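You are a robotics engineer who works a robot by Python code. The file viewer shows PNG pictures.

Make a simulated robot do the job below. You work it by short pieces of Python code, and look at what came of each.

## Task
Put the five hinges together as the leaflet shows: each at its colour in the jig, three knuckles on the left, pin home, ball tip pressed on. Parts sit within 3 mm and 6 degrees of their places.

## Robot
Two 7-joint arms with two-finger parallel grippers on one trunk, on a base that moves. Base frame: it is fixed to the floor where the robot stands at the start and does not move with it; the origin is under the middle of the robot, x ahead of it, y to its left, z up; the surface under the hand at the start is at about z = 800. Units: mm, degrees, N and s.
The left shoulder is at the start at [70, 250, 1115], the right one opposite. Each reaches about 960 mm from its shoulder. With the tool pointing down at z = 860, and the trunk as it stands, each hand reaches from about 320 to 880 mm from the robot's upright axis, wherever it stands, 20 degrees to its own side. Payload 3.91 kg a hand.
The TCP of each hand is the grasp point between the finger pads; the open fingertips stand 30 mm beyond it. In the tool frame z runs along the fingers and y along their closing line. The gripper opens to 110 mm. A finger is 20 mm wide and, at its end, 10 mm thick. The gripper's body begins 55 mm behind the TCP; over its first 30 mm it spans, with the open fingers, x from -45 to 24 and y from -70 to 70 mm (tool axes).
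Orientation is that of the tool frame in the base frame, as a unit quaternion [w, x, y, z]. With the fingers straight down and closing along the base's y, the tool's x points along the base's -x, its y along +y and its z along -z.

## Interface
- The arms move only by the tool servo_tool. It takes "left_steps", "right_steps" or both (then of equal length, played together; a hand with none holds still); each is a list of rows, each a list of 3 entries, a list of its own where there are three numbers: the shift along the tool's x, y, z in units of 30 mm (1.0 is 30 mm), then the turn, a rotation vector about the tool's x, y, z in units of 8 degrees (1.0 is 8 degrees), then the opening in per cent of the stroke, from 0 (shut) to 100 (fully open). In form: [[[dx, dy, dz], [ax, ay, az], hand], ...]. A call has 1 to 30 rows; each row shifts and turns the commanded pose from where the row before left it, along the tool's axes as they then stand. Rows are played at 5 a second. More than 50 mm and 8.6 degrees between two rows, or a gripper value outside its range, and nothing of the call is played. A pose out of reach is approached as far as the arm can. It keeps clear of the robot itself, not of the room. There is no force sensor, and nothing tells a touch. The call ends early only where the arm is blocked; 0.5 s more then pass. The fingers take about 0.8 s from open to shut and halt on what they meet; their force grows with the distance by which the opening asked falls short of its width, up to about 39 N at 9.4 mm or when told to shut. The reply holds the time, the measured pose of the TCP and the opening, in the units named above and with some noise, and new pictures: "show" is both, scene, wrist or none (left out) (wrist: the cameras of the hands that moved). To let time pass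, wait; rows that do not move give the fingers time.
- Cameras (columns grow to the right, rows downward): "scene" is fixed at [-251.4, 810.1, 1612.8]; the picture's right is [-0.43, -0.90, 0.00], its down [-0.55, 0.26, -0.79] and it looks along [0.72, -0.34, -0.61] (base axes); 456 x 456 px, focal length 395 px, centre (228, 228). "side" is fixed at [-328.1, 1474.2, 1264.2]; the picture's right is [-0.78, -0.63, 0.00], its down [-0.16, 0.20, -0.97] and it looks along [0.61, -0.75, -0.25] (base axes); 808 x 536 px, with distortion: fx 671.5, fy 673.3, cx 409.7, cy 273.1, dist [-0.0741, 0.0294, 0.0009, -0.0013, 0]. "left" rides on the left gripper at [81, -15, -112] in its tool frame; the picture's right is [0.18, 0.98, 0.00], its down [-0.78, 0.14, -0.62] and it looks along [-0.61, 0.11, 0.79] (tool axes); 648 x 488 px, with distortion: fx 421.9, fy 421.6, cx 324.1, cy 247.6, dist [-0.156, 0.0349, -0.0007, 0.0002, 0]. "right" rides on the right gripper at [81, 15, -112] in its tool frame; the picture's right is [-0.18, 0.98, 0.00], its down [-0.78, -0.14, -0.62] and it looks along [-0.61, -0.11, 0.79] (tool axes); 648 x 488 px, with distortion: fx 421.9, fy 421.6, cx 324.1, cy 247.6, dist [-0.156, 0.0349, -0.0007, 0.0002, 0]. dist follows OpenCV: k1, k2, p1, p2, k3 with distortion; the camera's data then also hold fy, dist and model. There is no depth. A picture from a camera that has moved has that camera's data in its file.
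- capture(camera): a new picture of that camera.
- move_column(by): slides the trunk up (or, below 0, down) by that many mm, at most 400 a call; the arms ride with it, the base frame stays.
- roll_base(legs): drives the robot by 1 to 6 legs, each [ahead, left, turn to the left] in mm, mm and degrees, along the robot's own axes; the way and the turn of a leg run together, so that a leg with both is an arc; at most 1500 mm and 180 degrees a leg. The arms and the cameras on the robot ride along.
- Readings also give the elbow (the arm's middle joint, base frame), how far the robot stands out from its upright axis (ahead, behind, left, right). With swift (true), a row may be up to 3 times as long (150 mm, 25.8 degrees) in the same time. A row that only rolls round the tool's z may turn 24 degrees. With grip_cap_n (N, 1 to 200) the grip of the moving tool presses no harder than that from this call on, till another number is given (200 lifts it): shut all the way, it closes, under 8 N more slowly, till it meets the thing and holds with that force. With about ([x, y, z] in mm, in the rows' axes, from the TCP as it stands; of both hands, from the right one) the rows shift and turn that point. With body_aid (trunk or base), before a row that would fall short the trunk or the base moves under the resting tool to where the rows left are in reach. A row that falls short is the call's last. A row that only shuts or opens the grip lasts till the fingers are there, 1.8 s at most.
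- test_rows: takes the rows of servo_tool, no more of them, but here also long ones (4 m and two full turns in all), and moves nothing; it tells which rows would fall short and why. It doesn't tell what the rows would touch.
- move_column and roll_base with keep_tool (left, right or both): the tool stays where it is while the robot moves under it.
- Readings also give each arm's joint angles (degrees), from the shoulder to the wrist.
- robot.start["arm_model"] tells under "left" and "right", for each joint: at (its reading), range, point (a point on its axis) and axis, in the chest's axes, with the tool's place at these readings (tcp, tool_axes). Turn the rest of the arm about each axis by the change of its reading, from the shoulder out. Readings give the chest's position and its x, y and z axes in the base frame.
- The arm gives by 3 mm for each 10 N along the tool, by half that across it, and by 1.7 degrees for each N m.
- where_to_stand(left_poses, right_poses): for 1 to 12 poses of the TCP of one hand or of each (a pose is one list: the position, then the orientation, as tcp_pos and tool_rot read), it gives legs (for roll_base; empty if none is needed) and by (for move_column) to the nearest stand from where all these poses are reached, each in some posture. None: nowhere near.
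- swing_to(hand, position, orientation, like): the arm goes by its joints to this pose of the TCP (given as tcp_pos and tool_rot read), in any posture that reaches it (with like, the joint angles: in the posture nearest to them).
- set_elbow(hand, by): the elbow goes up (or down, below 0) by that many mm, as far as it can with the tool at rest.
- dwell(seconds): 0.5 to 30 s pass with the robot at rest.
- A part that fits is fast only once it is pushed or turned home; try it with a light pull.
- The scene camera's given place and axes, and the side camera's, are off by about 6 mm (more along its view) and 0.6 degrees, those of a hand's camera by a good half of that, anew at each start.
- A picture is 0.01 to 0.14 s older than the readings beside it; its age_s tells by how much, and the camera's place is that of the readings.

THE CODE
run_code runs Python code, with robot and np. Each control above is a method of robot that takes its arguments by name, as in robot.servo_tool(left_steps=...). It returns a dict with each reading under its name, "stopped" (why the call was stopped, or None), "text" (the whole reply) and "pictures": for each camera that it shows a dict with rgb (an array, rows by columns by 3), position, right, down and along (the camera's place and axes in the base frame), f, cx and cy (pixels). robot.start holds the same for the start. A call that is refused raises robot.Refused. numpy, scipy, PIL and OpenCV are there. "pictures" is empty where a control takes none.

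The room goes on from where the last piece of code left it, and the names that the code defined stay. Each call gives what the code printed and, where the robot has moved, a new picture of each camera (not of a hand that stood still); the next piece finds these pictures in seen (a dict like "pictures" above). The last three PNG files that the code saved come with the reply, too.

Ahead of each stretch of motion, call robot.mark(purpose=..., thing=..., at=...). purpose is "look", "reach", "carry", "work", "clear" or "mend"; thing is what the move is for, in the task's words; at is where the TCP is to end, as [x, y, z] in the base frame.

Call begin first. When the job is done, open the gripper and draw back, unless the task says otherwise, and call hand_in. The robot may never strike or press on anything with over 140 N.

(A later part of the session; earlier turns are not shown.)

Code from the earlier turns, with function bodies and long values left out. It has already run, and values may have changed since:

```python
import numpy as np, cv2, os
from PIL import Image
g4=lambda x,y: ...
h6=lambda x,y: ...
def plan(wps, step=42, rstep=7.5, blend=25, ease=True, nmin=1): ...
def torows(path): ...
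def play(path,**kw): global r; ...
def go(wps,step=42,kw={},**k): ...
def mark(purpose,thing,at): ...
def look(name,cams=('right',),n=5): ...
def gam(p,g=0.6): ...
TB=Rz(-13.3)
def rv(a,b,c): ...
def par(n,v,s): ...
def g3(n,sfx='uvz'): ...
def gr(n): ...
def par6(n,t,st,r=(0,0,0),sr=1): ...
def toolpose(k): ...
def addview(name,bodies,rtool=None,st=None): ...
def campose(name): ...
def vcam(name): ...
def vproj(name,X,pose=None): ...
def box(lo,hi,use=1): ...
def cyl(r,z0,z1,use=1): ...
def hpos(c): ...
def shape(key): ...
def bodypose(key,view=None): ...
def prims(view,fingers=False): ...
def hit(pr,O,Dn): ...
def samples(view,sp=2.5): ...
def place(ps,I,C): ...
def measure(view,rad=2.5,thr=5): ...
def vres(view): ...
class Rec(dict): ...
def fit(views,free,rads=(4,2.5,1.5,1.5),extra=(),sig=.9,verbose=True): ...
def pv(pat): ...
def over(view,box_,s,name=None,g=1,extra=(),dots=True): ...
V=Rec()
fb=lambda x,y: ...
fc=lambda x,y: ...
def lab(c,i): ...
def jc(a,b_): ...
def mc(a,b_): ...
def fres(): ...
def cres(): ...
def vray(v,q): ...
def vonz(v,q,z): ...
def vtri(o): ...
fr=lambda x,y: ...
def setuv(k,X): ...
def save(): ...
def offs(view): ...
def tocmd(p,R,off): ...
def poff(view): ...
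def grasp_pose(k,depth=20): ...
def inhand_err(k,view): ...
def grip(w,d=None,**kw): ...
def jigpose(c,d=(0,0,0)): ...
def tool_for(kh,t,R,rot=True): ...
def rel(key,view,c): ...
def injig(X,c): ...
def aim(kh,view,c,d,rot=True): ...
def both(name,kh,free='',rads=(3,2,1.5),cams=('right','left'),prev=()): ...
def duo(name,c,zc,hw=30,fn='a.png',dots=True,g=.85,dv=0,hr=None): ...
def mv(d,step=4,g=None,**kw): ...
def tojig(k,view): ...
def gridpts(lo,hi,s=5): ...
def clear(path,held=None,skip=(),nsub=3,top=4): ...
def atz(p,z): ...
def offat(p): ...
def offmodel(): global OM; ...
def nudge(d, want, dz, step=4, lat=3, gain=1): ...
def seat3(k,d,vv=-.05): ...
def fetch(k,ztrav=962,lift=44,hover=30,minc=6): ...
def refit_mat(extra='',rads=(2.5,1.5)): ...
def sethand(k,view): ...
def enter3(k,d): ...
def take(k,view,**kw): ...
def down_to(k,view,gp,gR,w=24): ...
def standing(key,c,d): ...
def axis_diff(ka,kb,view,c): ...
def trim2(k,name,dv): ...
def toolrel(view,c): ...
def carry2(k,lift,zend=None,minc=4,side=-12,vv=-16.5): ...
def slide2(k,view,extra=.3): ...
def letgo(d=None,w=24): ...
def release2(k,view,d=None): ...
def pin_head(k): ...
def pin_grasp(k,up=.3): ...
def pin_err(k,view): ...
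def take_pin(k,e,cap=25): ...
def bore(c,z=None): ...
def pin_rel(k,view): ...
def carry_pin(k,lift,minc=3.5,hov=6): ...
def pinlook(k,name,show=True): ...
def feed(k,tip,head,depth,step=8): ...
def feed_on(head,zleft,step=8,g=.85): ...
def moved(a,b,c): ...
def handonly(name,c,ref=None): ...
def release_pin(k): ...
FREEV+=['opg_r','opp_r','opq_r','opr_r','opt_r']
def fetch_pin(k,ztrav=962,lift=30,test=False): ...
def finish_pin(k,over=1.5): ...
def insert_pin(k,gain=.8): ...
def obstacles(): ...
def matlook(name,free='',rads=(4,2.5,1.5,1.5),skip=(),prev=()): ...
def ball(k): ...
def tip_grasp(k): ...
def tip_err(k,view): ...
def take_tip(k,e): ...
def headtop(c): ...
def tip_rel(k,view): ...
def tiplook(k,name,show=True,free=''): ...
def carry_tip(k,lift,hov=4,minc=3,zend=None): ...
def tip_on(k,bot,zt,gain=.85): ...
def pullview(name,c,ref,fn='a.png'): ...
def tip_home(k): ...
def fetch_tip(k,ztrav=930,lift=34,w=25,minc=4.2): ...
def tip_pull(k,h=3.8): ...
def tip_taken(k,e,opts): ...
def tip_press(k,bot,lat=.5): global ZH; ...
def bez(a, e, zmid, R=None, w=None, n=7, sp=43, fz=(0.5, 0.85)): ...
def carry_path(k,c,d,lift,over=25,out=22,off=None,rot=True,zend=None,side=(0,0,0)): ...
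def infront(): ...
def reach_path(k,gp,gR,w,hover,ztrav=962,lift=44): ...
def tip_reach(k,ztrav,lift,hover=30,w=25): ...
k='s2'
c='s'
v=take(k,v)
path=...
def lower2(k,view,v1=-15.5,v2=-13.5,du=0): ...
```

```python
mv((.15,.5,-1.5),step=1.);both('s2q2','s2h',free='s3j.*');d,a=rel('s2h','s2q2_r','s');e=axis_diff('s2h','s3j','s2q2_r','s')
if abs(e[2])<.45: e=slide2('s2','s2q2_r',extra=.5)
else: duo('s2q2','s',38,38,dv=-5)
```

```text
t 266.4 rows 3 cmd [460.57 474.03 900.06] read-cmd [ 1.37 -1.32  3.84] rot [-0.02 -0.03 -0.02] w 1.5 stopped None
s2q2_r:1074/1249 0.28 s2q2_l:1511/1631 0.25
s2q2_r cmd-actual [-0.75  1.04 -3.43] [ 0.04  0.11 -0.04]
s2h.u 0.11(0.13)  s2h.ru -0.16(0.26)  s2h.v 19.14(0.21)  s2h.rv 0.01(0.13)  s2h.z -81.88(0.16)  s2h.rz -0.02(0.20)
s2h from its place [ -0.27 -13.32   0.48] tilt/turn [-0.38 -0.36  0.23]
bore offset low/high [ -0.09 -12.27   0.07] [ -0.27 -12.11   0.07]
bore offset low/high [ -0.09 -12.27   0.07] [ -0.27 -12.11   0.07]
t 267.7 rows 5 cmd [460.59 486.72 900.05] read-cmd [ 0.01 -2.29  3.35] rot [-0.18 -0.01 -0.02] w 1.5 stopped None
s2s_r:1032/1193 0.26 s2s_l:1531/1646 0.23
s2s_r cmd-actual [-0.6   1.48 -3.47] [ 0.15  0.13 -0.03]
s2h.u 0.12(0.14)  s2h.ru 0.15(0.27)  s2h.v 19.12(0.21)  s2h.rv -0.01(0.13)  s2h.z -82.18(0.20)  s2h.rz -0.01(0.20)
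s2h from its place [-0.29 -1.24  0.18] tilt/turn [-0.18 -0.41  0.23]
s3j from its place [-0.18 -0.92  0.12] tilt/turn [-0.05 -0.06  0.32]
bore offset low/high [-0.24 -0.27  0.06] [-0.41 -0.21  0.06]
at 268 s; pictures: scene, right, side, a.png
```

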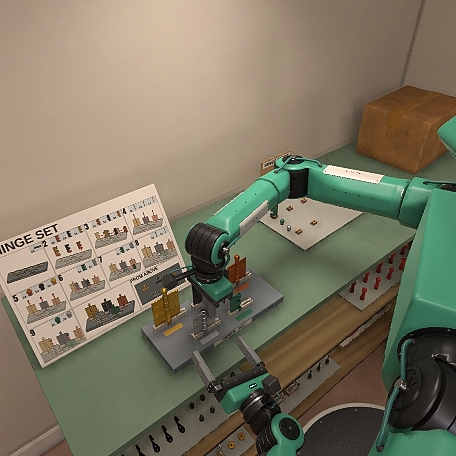

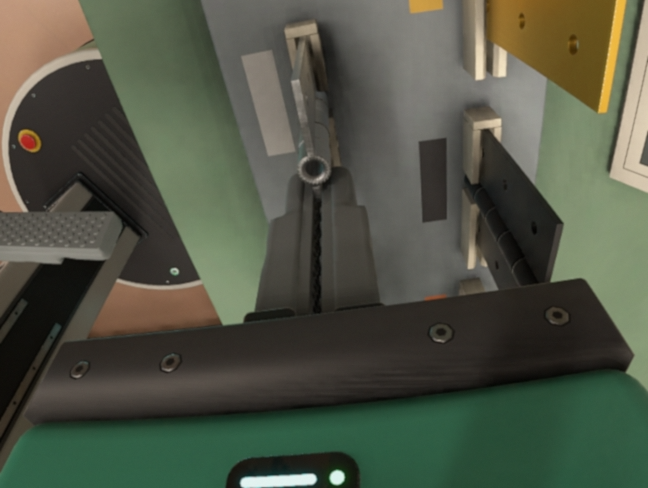

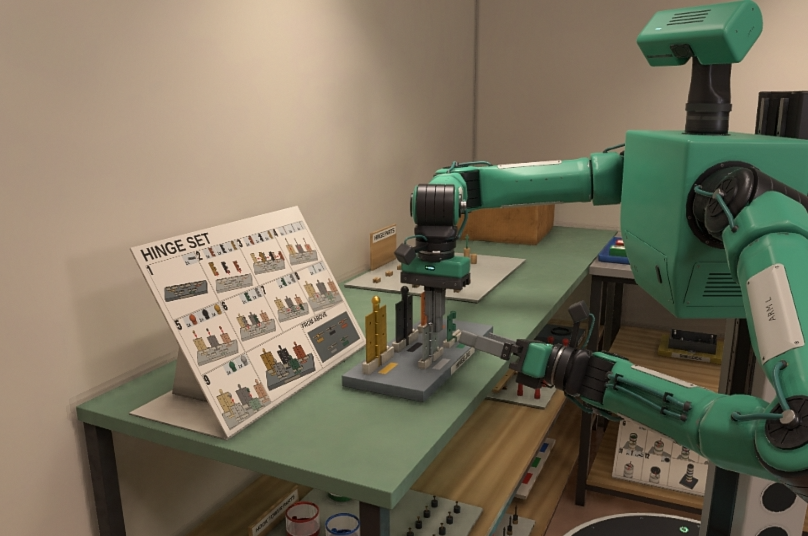

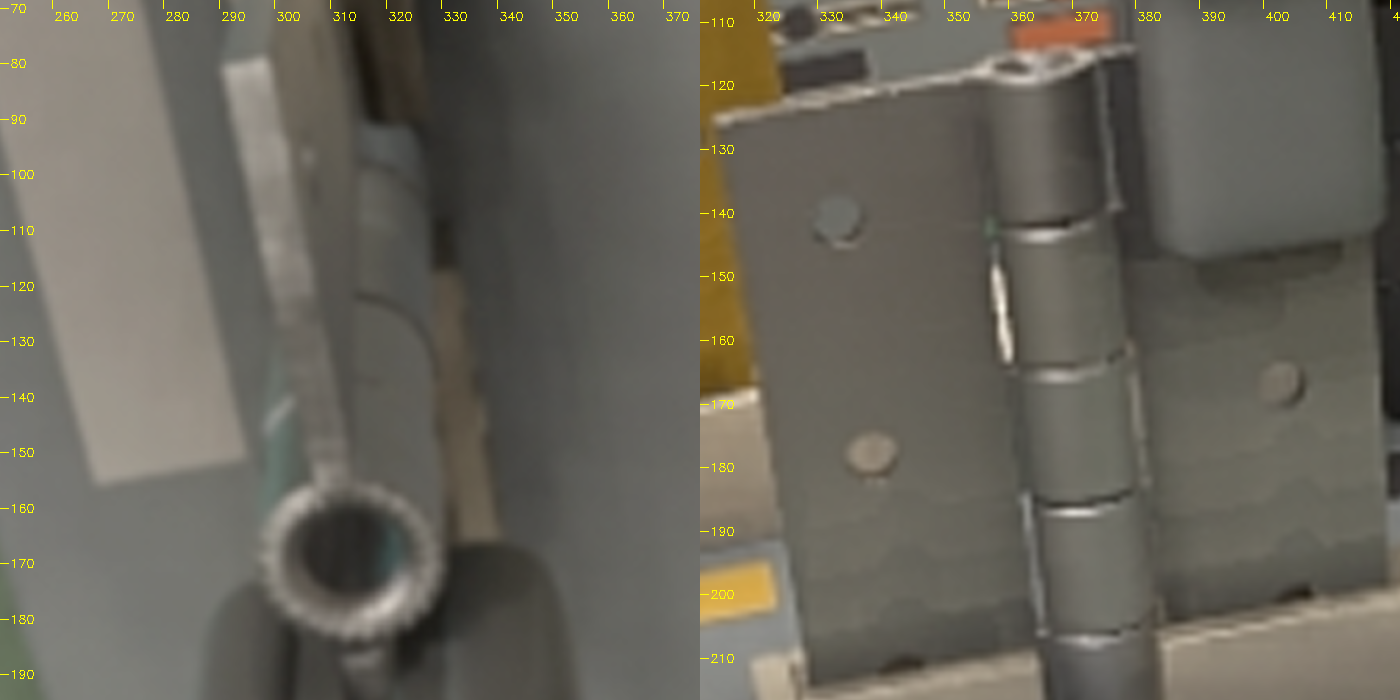

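```python
e=release2('s2','s2s_r',(.25,.15,0))
```

```text
t 268.8 rows 4 cmd [460.84 486.87 900.05] read-cmd [-0.44 -2.39  2.65] rot [0.18 0.27 0.07] w 23.9 stopped None
s2h from its place [-0.29 -1.24  0.18] tilt/turn [-0.18 -0.41  0.23]
s2t_r:1203/1433 0.24 s2t_l:1472/1594 0.23
s2t_r cmd-actual [-0.28  2.01 -2.52] [-0.1  -0.3  -0.09]
s2j from its place [ 0.09 -1.08  0.26] tilt/turn [ 0.01 -0.22 -0.12]
s3j from its place [-0.07 -0.93  0.15] tilt/turn [-0.05 -0.07  0.56]
bore offset low/high [ 0.1  -0.17  0.11] [ 0.03 -0.2   0.11]
at 269 s; pictures: scene, right, side, a.png
```

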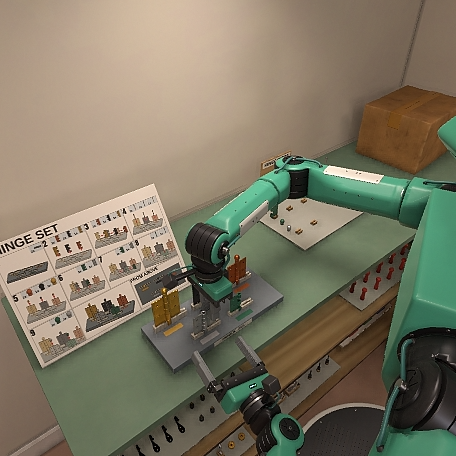

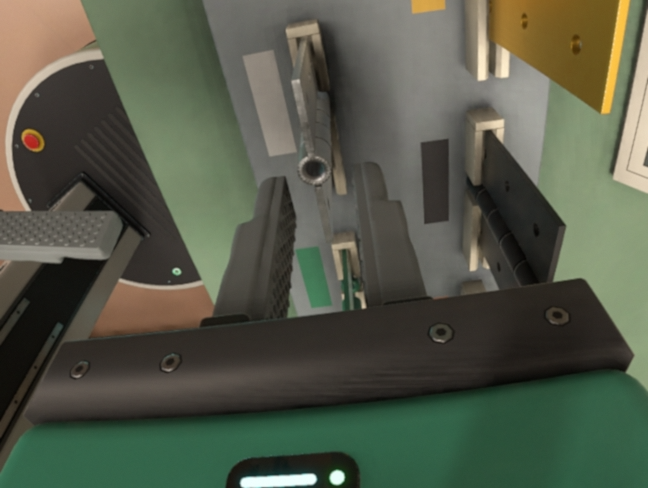

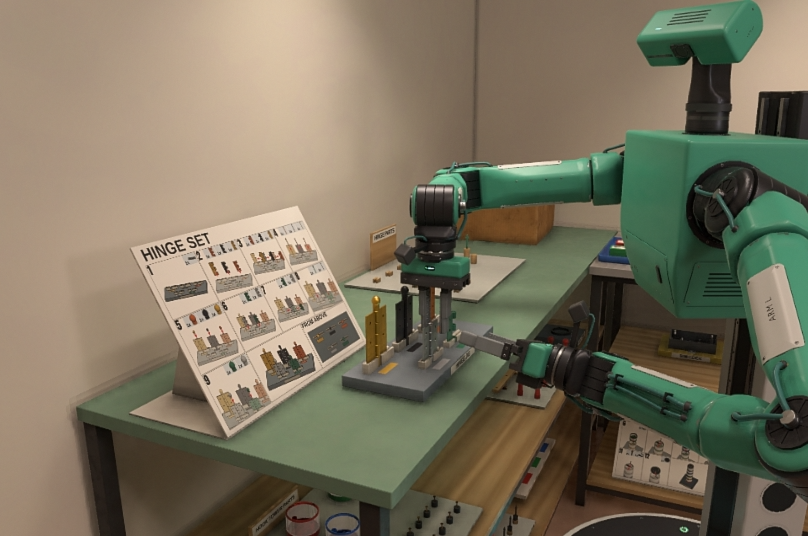

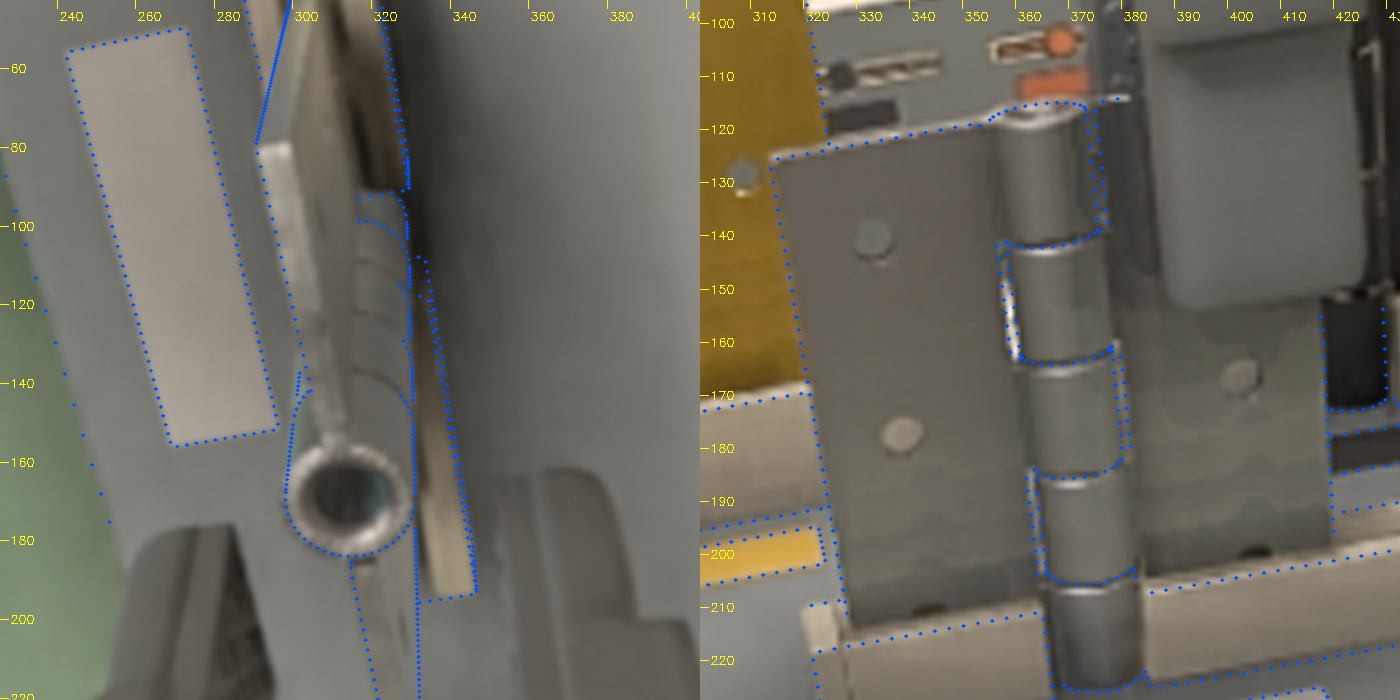

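```python
FREEV.append('s2t_r');offmodel()
v=fetch('g2',ztrav=932,lift=34)
Image.fromarray(over(v,(230,60,430,260),4.5)).save('a.png')
```

```text
clearance [('finger', 's2j', 7.8), ('finger', 's3j', 7.9), ('finger', 'otj', 15.0), ('finger', 'o2j', 15.8)]
t 273.3 rows 17 cmd [707.6   27.92 911.17] read-cmd [ 0.32 -1.26 -0.57] rot [0.34 0.01 0.15] w 23.9 stopped None
g2h_r:527/599 0.26
g2h_r cmd-actual [-1.01  0.97  0.69] [-0.27 -0.02 -0.08]
g2.u 707.51(0.12)  g2.ru -0.09(0.16)  g2.v 45.97(0.15)  g2.rv 0.02(0.19)  g2.z -0.02(0.12)  g2.rz 1.94(0.26)
clearance [('finger', 'g2', 8.5), ('finger', 'gt', 31.1), ('finger', 'g2_hold', 36.1), ('finger', 'mat', 45.7)]
t 274.4 rows 3 cmd [707.42  28.12 881.98] read-cmd [ 0.38 -3.28 -0.48] rot [0.37 0.21 0.12] w 23.9 stopped None
g2g_r:556/636 0.26 g2h_r:524/599 0.26
g2g_r cmd-actual [-1.73  1.96  0.74] [-0.32 -0.2   0.  ]
tool - wanted [ 0.97 -1.11 -0.86] [ 0.13  0.13 -0.14]
at 274 s; pictures: scene, right, side, a.png
```

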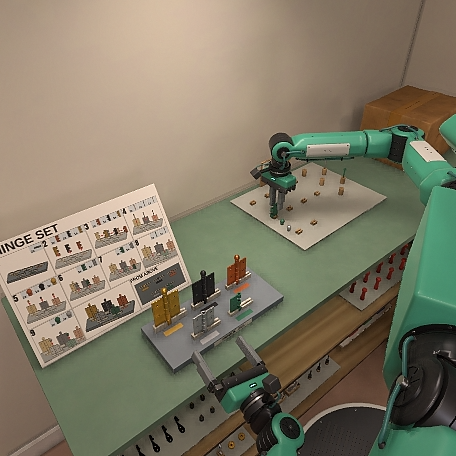

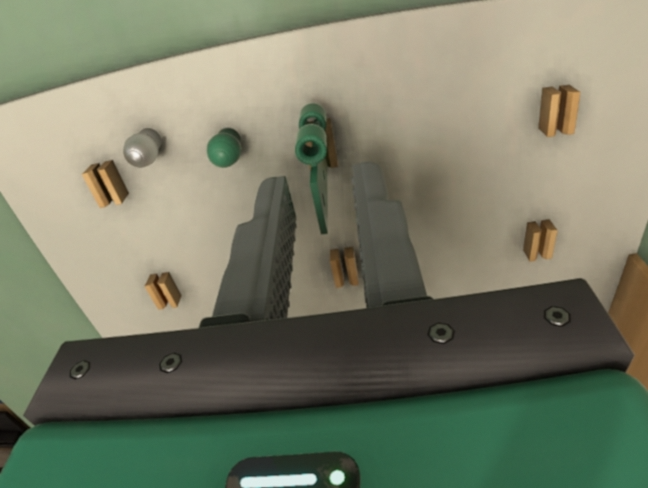

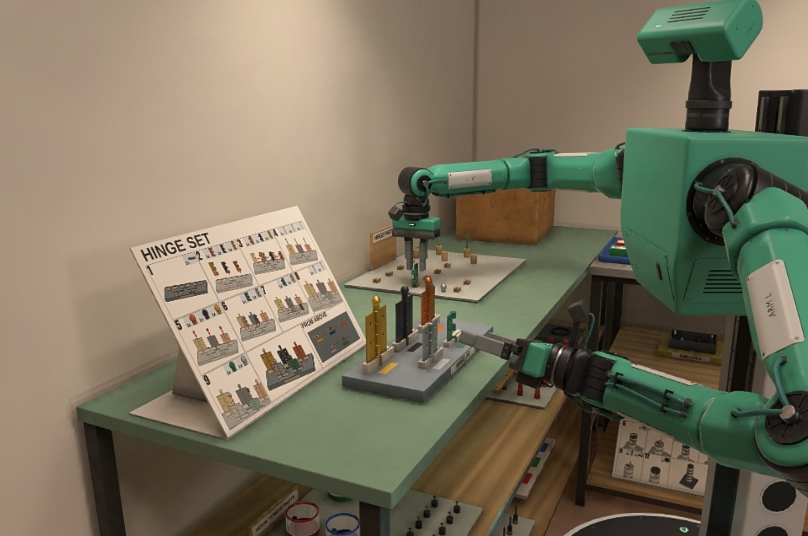

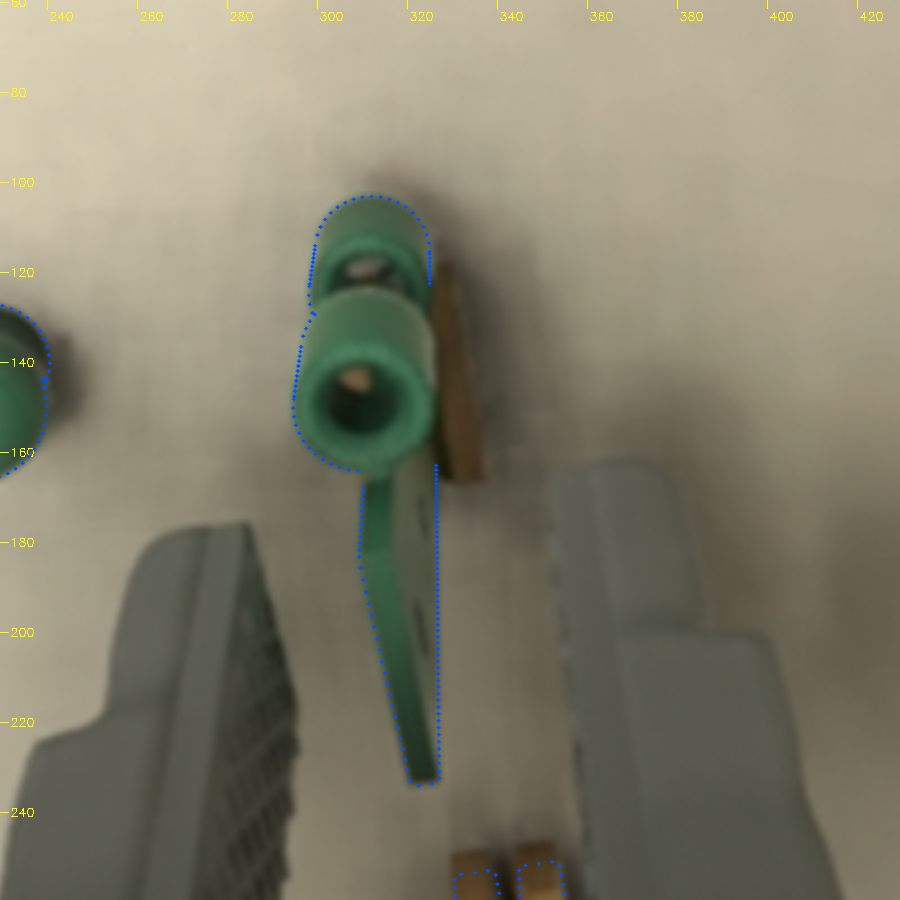

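```python
k='g2';c='g';v=take(k,v)
path,cp=carry_path(k,c,(0,-16.5,V['jig.h'+c]+4),42,zend=930,off=offat(jigpose(c,(0,-30,110))[0]),side=(0,-12,0));print(len(path))
clear(path,k+'h',skip=(k+'_hold','mat'),top=8)
print(np.array([TB@p[0] for p in path]).round(0)[-8:])
```

```text
t 275.1 rows 2 cmd [706.69  28.95 881.98] read-cmd [ 0.02 -2.21 -0.18] rot [0.37 0.21 0.12] w 1.3 stopped None
g2c_r:331/397 0.30
g2c_r cmd-actual [-1.43  1.52  0.98] [-0.31 -0.18  0.03]
(array([  0.11,  18.37, -72.96]), array([-0.21, -0.09,  0.16]))
16
clearance [('held', 'jig', 4.0), ('held', 'g3j', 5.2), ('finger', 'g3j', 19.1), ('held', 'gt', 27.7), ('finger', 'gt', 39.1), ('body', 'otj', 39.4), ('held', 'st', 40.0), ('finger', 'otj', 44.1)]
[[515. 223. 930.]
 [492. 259. 930.]
 [475. 297. 930.]
 [465. 333. 929.]
 [463. 354. 920.]
 [463. 360. 911.]
 [463. 361. 907.]
 [463. 361. 907.]]
at 275 s; pictures: scene, right, side
```

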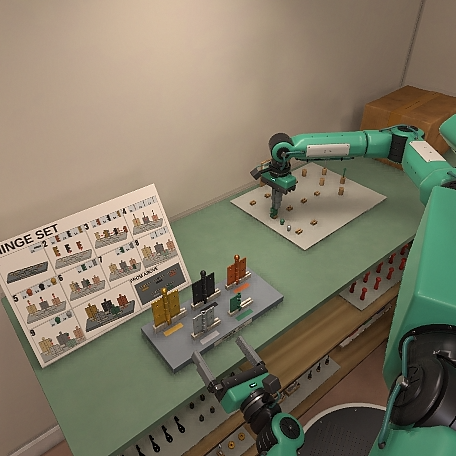

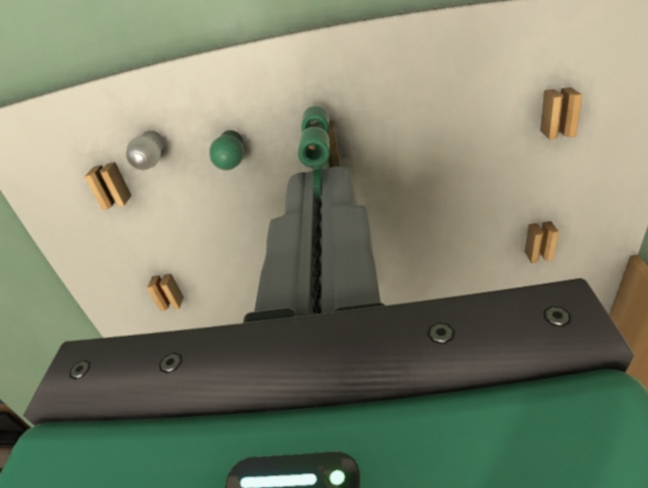

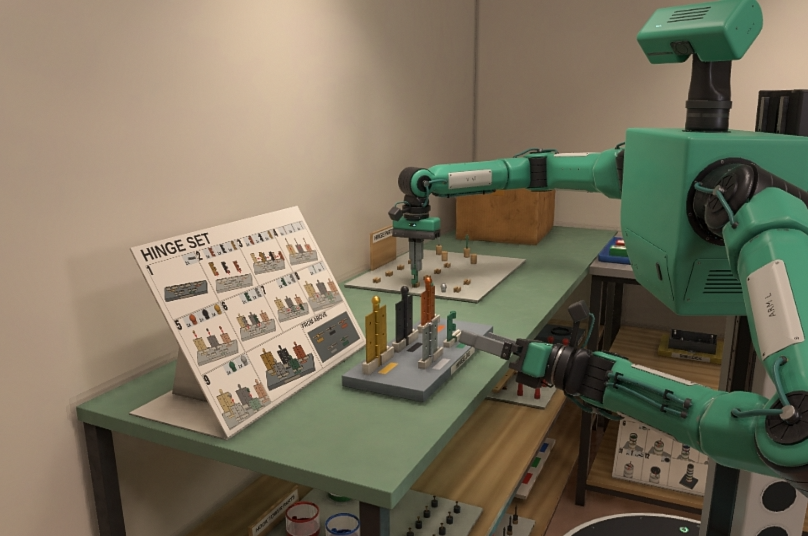

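```python
d,a=carry2('g2',42,zend=932,side=-20,vv=-17)
```

```text
17
clearance [('held', 'g3j', 5.7), ('finger', 'g3j', 19.6), ('held', 'gt', 27.3), ('finger', 'gt', 38.9), ('body', 'otj', 39.4), ('held', 'st', 40.4)]
t 279.4 rows 17 cmd [462.88 360.74 907.01] read-cmd [-0.52 -1.88  1.69] rot [ 0.31  0.15 -0.04] w 1.2 stopped None
g2p_r:1041/1140 0.30 g2p_l:1615/1713 0.24
g2p_r cmd-actual [-0.04  1.12 -2.  ] [-0.4  -0.06  0.06]
g2h.u 0.07(0.08)  g2h.ru -0.27(0.25)  g2h.v 18.44(0.17)  g2h.rv -0.04(0.12)  g2h.z -72.68(0.15)  g2h.rz -0.03(0.19)
g2h from its place [  0.32 -16.38  15.44] tilt/turn [ 0.23 -0.09 -0.18]
at 279 s; pictures: scene, right, side, a.png
```

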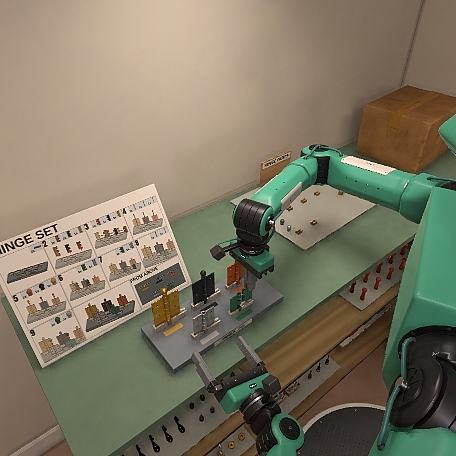

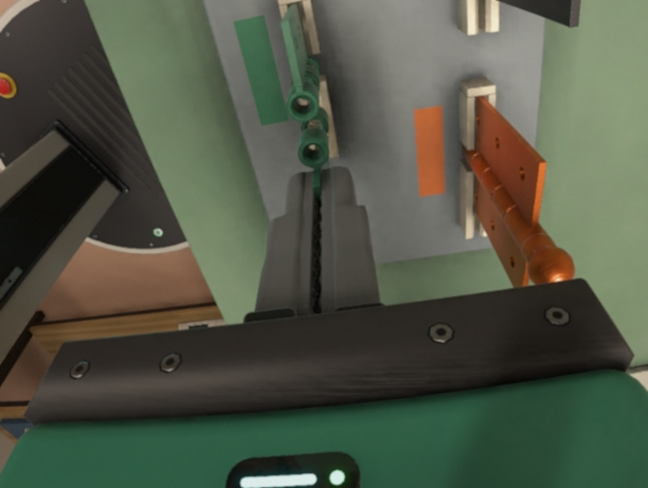

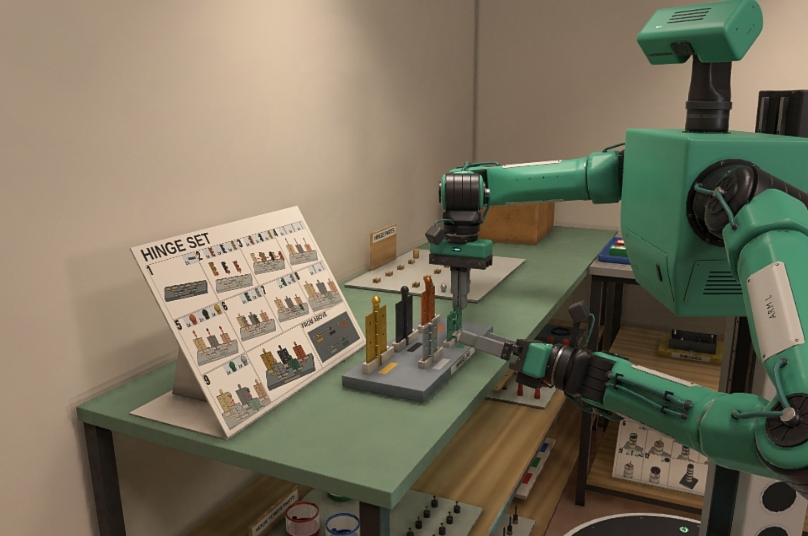

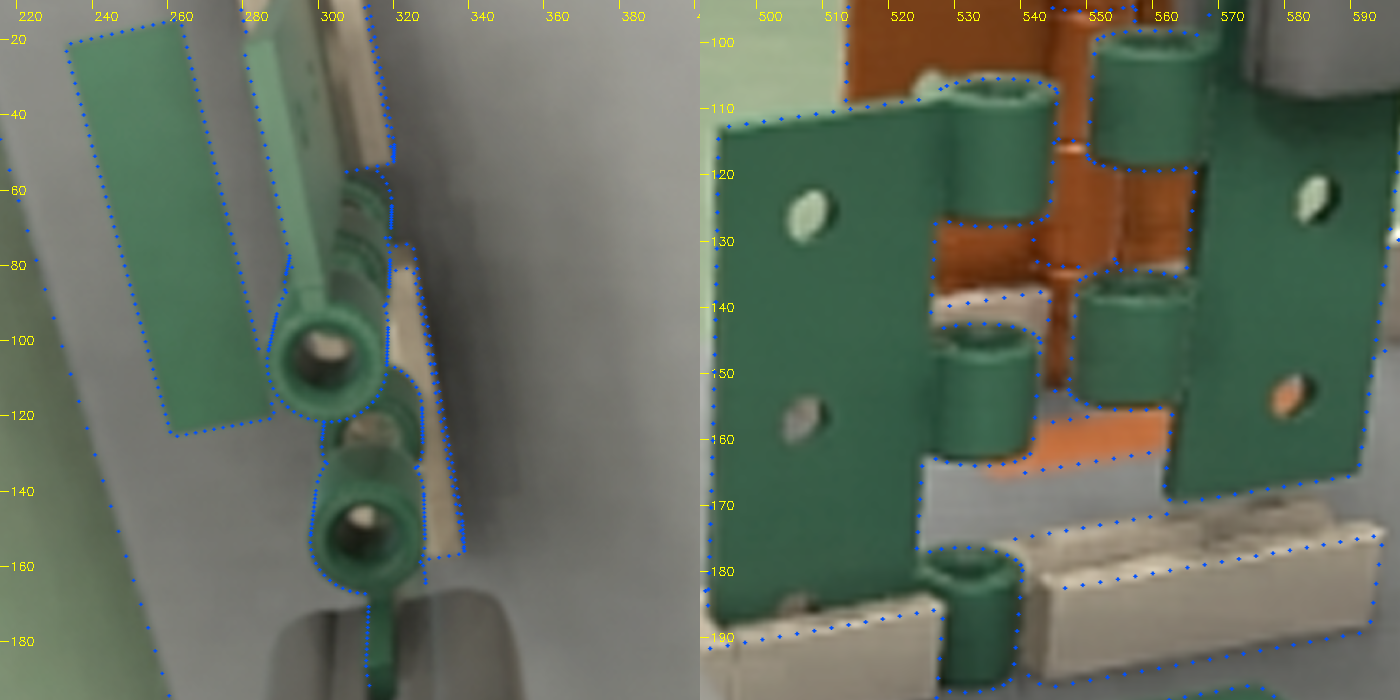

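```python
d,a=lower2('g2','g2p_r',-15.5,-13.5,du=-.1);e=axis_diff('g2h','g3j','g2q_r','g')
if abs(e[2])<.5 and abs(e[0])<.6: e=slide2('g2','g2q_r',extra=.4)
```

```text
g2h from its place [  0.32 -16.38  15.44] tilt/turn [ 0.23 -0.09 -0.18]
t 280.7 rows 5 cmd [462.61 363.91 892.45] read-cmd [ 1.03 -3.1   3.55] rot [ 0.56  0.22 -0.23] w 1.3 stopped None
g2q_r:1051/1191 0.38 g2q_l:1566/1664 0.25
g2q_r cmd-actual [-0.48  1.45 -2.32] [-0.48 -0.09  0.24]
g2h.u -0.03(0.10)  g2h.ru -0.24(0.30)  g2h.v 18.28(0.21)  g2h.rv -0.04(0.12)  g2h.z -72.99(0.18)  g2h.rz -0.05(0.19)
g2h from its place [  0.27 -13.91   0.84] tilt/turn [ 0.11  0.03 -0.2 ]
g3j from its place [-0.31  0.3   0.48] tilt/turn [-0.03  0.01  0.32]
bore offset low/high [  0.59 -14.24   0.36] [  0.59 -14.3    0.36]
bore offset low/high [  0.59 -14.24   0.36] [  0.59 -14.3    0.36]
t 282.2 rows 5 cmd [462.24 378.58 892.14] read-cmd [-0.05 -2.63  1.66] rot [ 0.03 -0.21 -0.23] w 1.2 stopped None
g2s_r:1010/1151 0.34 g2s_l:1483/1570 0.24
g2s_r cmd-actual [ 0.25  2.54 -2.1 ] [0.08 0.28 0.24]
g2h.u 0.07(0.14)  g2h.ru -0.22(0.36)  g2h.v 18.29(0.25)  g2h.rv -0.01(0.14)  g2h.z -73.15(0.23)  g2h.rz -0.02(0.20)
g2h from its place [-0.2  -1.01 -0.03] tilt/turn [-0.43 -0.31 -0.16]
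g3j from its place [-0.41  0.29  0.26] tilt/turn [-0.02 -0.04 -0.2 ]
bore offset low/high [ 0.13 -1.17 -0.29] [ 0.01 -1.   -0.29]
at 282 s; pictures: scene, right, side, a.png
```

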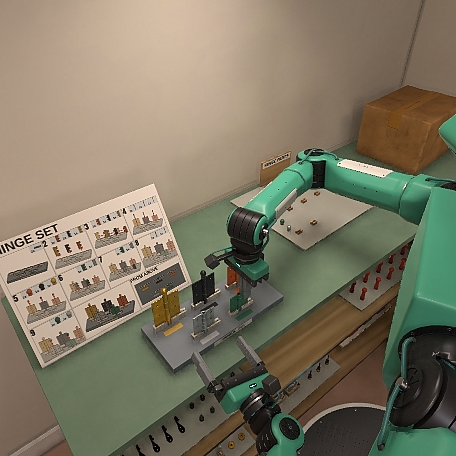

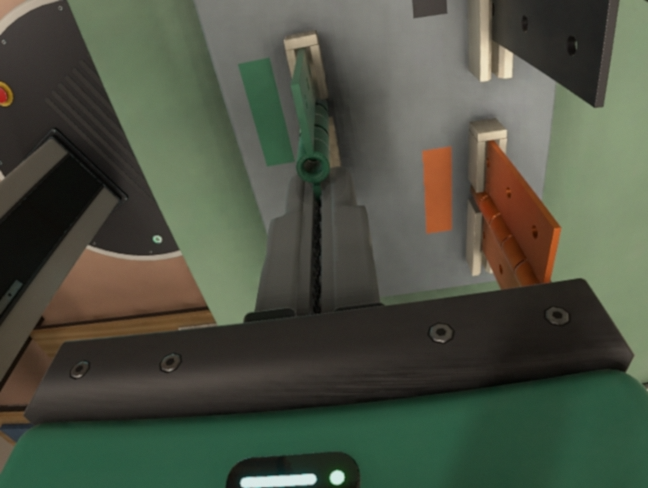

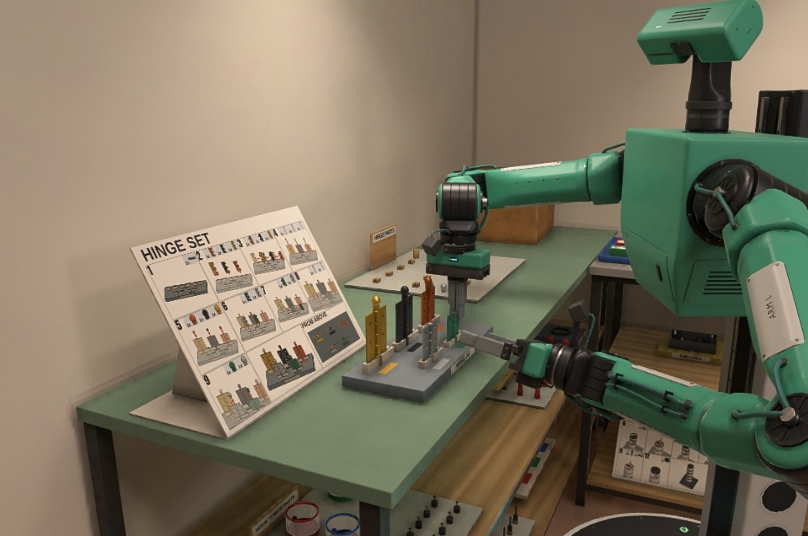

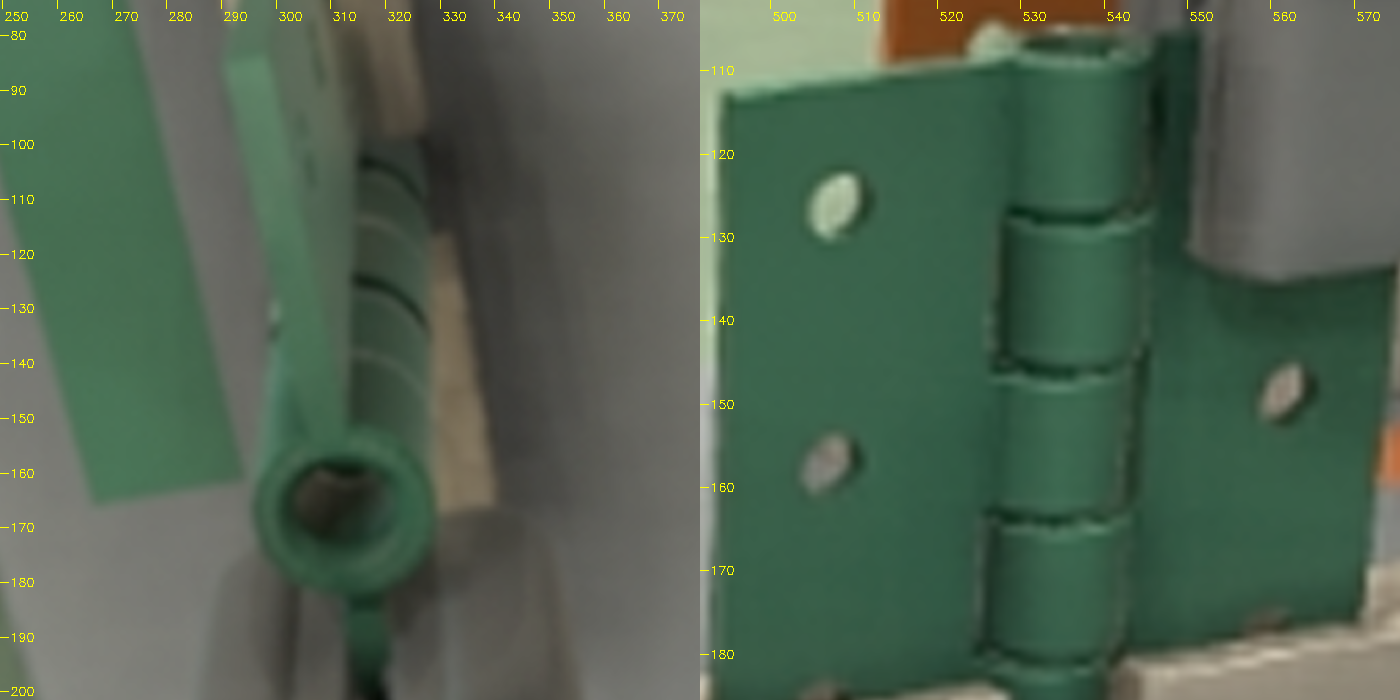

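```python
e=trim2('g2','g2u',(0,.9,.15))
```

```text
t 282.9 rows 2 cmd [462.24 379.48 892.29] read-cmd [ 0.02 -3.23  1.61] rot [ 0.04 -0.05 -0.23] w 1.2 stopped None
g2u_r:992/1136 0.34 g2u_l:1474/1575 0.25
g2u_r cmd-actual [-0.36  2.46 -1.95] [0.05 0.16 0.21]
g2h.u 0.10(0.12)  g2h.ru -0.18(0.36)  g2h.v 18.34(0.24)  g2h.rv -0.00(0.14)  g2h.z -73.12(0.21)  g2h.rz -0.00(0.20)
g2h from its place [0.26 0.05 0.01] tilt/turn [-0.36 -0.18 -0.11]
g3j from its place [-0.28  0.29  0.26] tilt/turn [-0.02 -0.06 -0.11]
bore offset low/high [ 0.5  -0.14 -0.25] [ 0.45  0.01 -0.25]
at 283 s; pictures: scene, side, a.png
```

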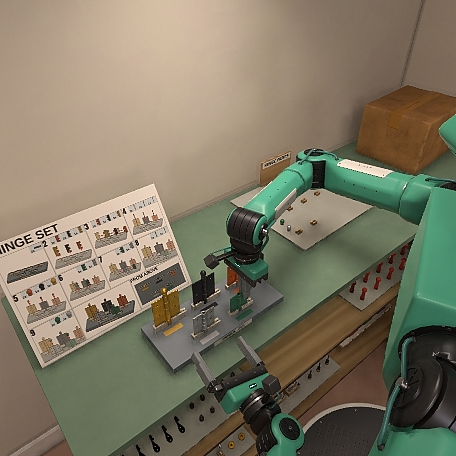

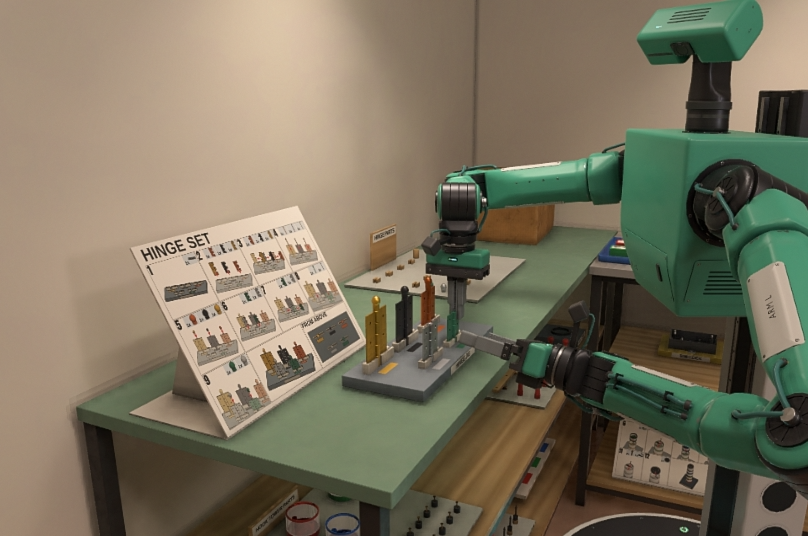

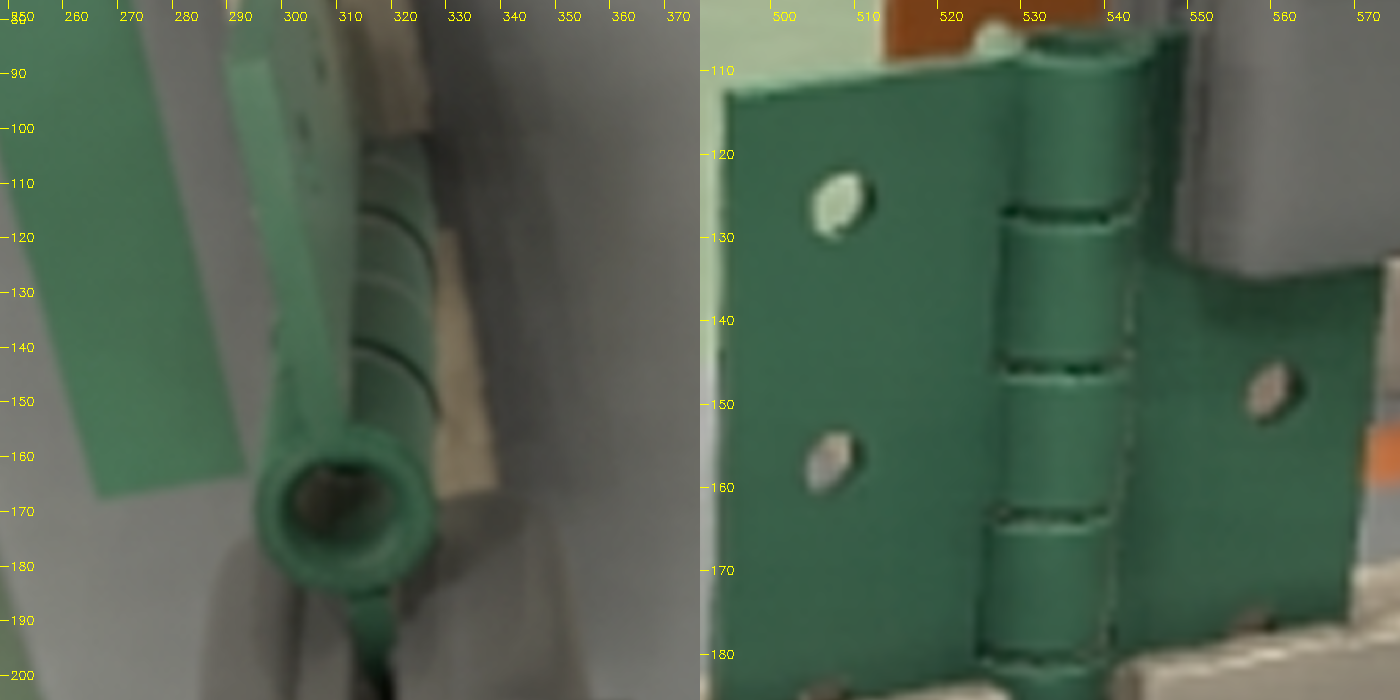

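```python
e=release2('g2','g2u_r',(-.3,0,0))
```

```text
t 283.9 rows 4 cmd [461.94 379.48 892.29] read-cmd [-0.16 -1.79  3.91] rot [ 0.13  0.02 -0.23] w 23.6 stopped None
g2h from its place [0.26 0.05 0.01] tilt/turn [-0.36 -0.18 -0.11]
g2t_r:1062/1233 0.33 g2t_l:1462/1570 0.25
g2t_r cmd-actual [-0.48  1.41 -2.45] [0.08 0.09 0.22]
g2j from its place [0.05 0.38 0.27] tilt/turn [-0.01 -0.16  0.11]
g3j from its place [-0.34  0.27  0.28] tilt/turn [-0.   -0.04 -0.08]
bore offset low/high [ 0.36  0.11 -0.02] [ 0.31  0.11 -0.02]
at 284 s; pictures: scene, right, side, a.png
```

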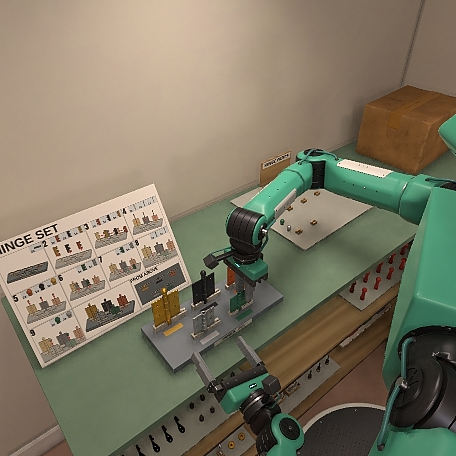

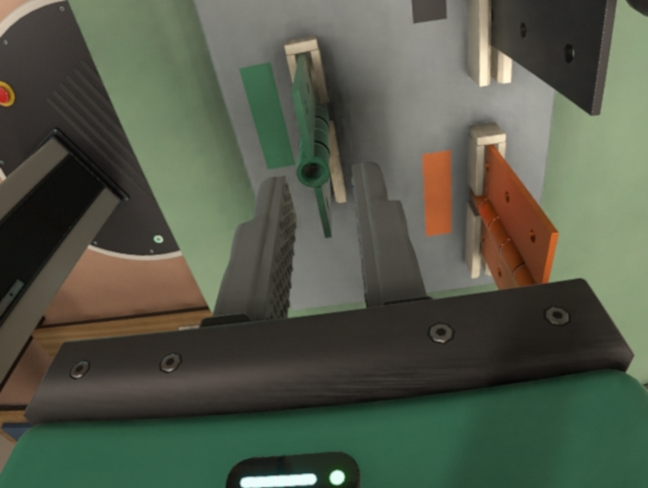

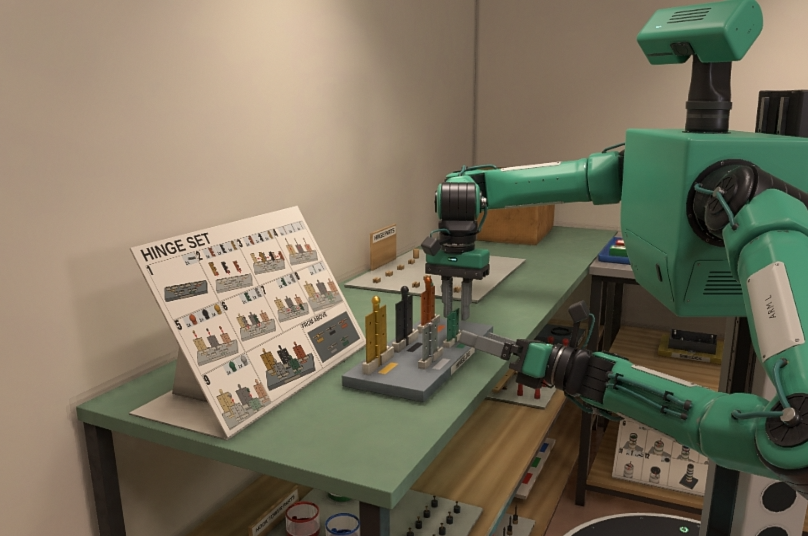

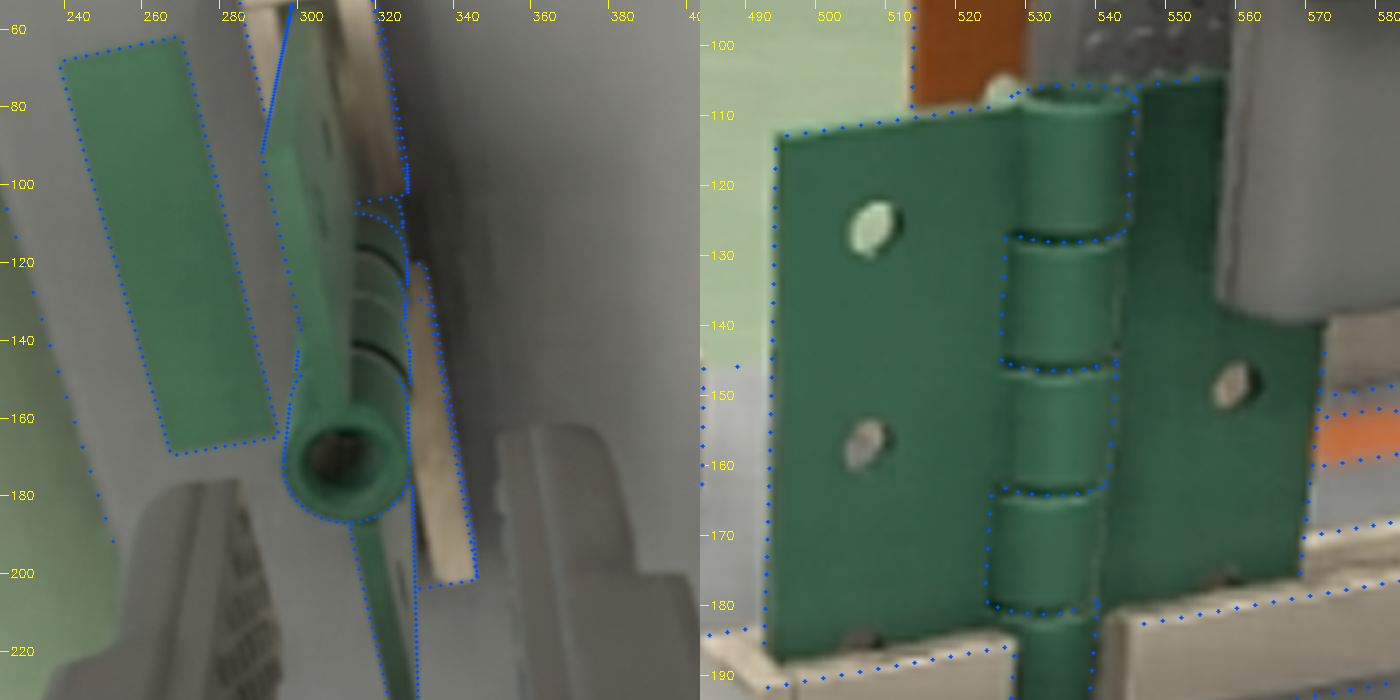

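```python
FREEV.append('g2t_r');offmodel()
print(pin_grasp('sp')[0],pin_grasp('gp')[0])
e=fetch_pin('sp',ztrav=940,lift=34,test=True)
if e is not None: Image.fromarray(np.hstack([over('spg_r',(260,110,390,240),5.5),over('spg_r',(260,110,390,240),5.5,dots=False,g=.8)])).save('a.png')
```

```text
[ 799.08 -333.56  906.37] [ 709.09 -336.26  896.39]
clearance [('finger', 'g2j', 7.4), ('finger', 'g3j', 7.6), ('finger', 'sp', 20.4), ('body', 'otj', 28.8)]
every row is in reach
t 289.8 rows 23 cmd [ 797.91 -332.94  932.69] read-cmd [ 2.57 -0.87 -2.69] rot [ 0.27  0.09 -0.05] w 23.6 stopped None
sph_r:332/353 0.13
sph_r cmd-actual [-2.6   0.64  1.67] [-0.3  -0.14 -0.03]
sp.u 799.18(0.13)  sp.ru 0.00(0.52)  sp.v -333.48(0.14)  sp.rv 0.00(0.49)  sp.z 0.00(0.10)  sp.rz 0.00(0.01)
clearance [('finger', 'sp', 4.5), ('finger', 'gp', 60.9), ('finger', 'yp_hold', 71.0), ('finger', 'mat', 71.3)]
t 290.7 rows 3 cmd [ 797.29 -332.85  907.36] read-cmd [ 2.67 -0.52 -2.46] rot [ 0.46  0.18 -0.07] w 23.6 stopped None
spg_r:347/385 0.12 sph_r:331/352 0.12
spg_r cmd-actual [-2.47  1.03  2.  ] [-0.45 -0.2  -0.  ]
tool - wanted [ 0.55 -0.39 -1.02] [ 0.25  0.08 -0.05]
at 291 s; pictures: scene, right, side, a.png
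```

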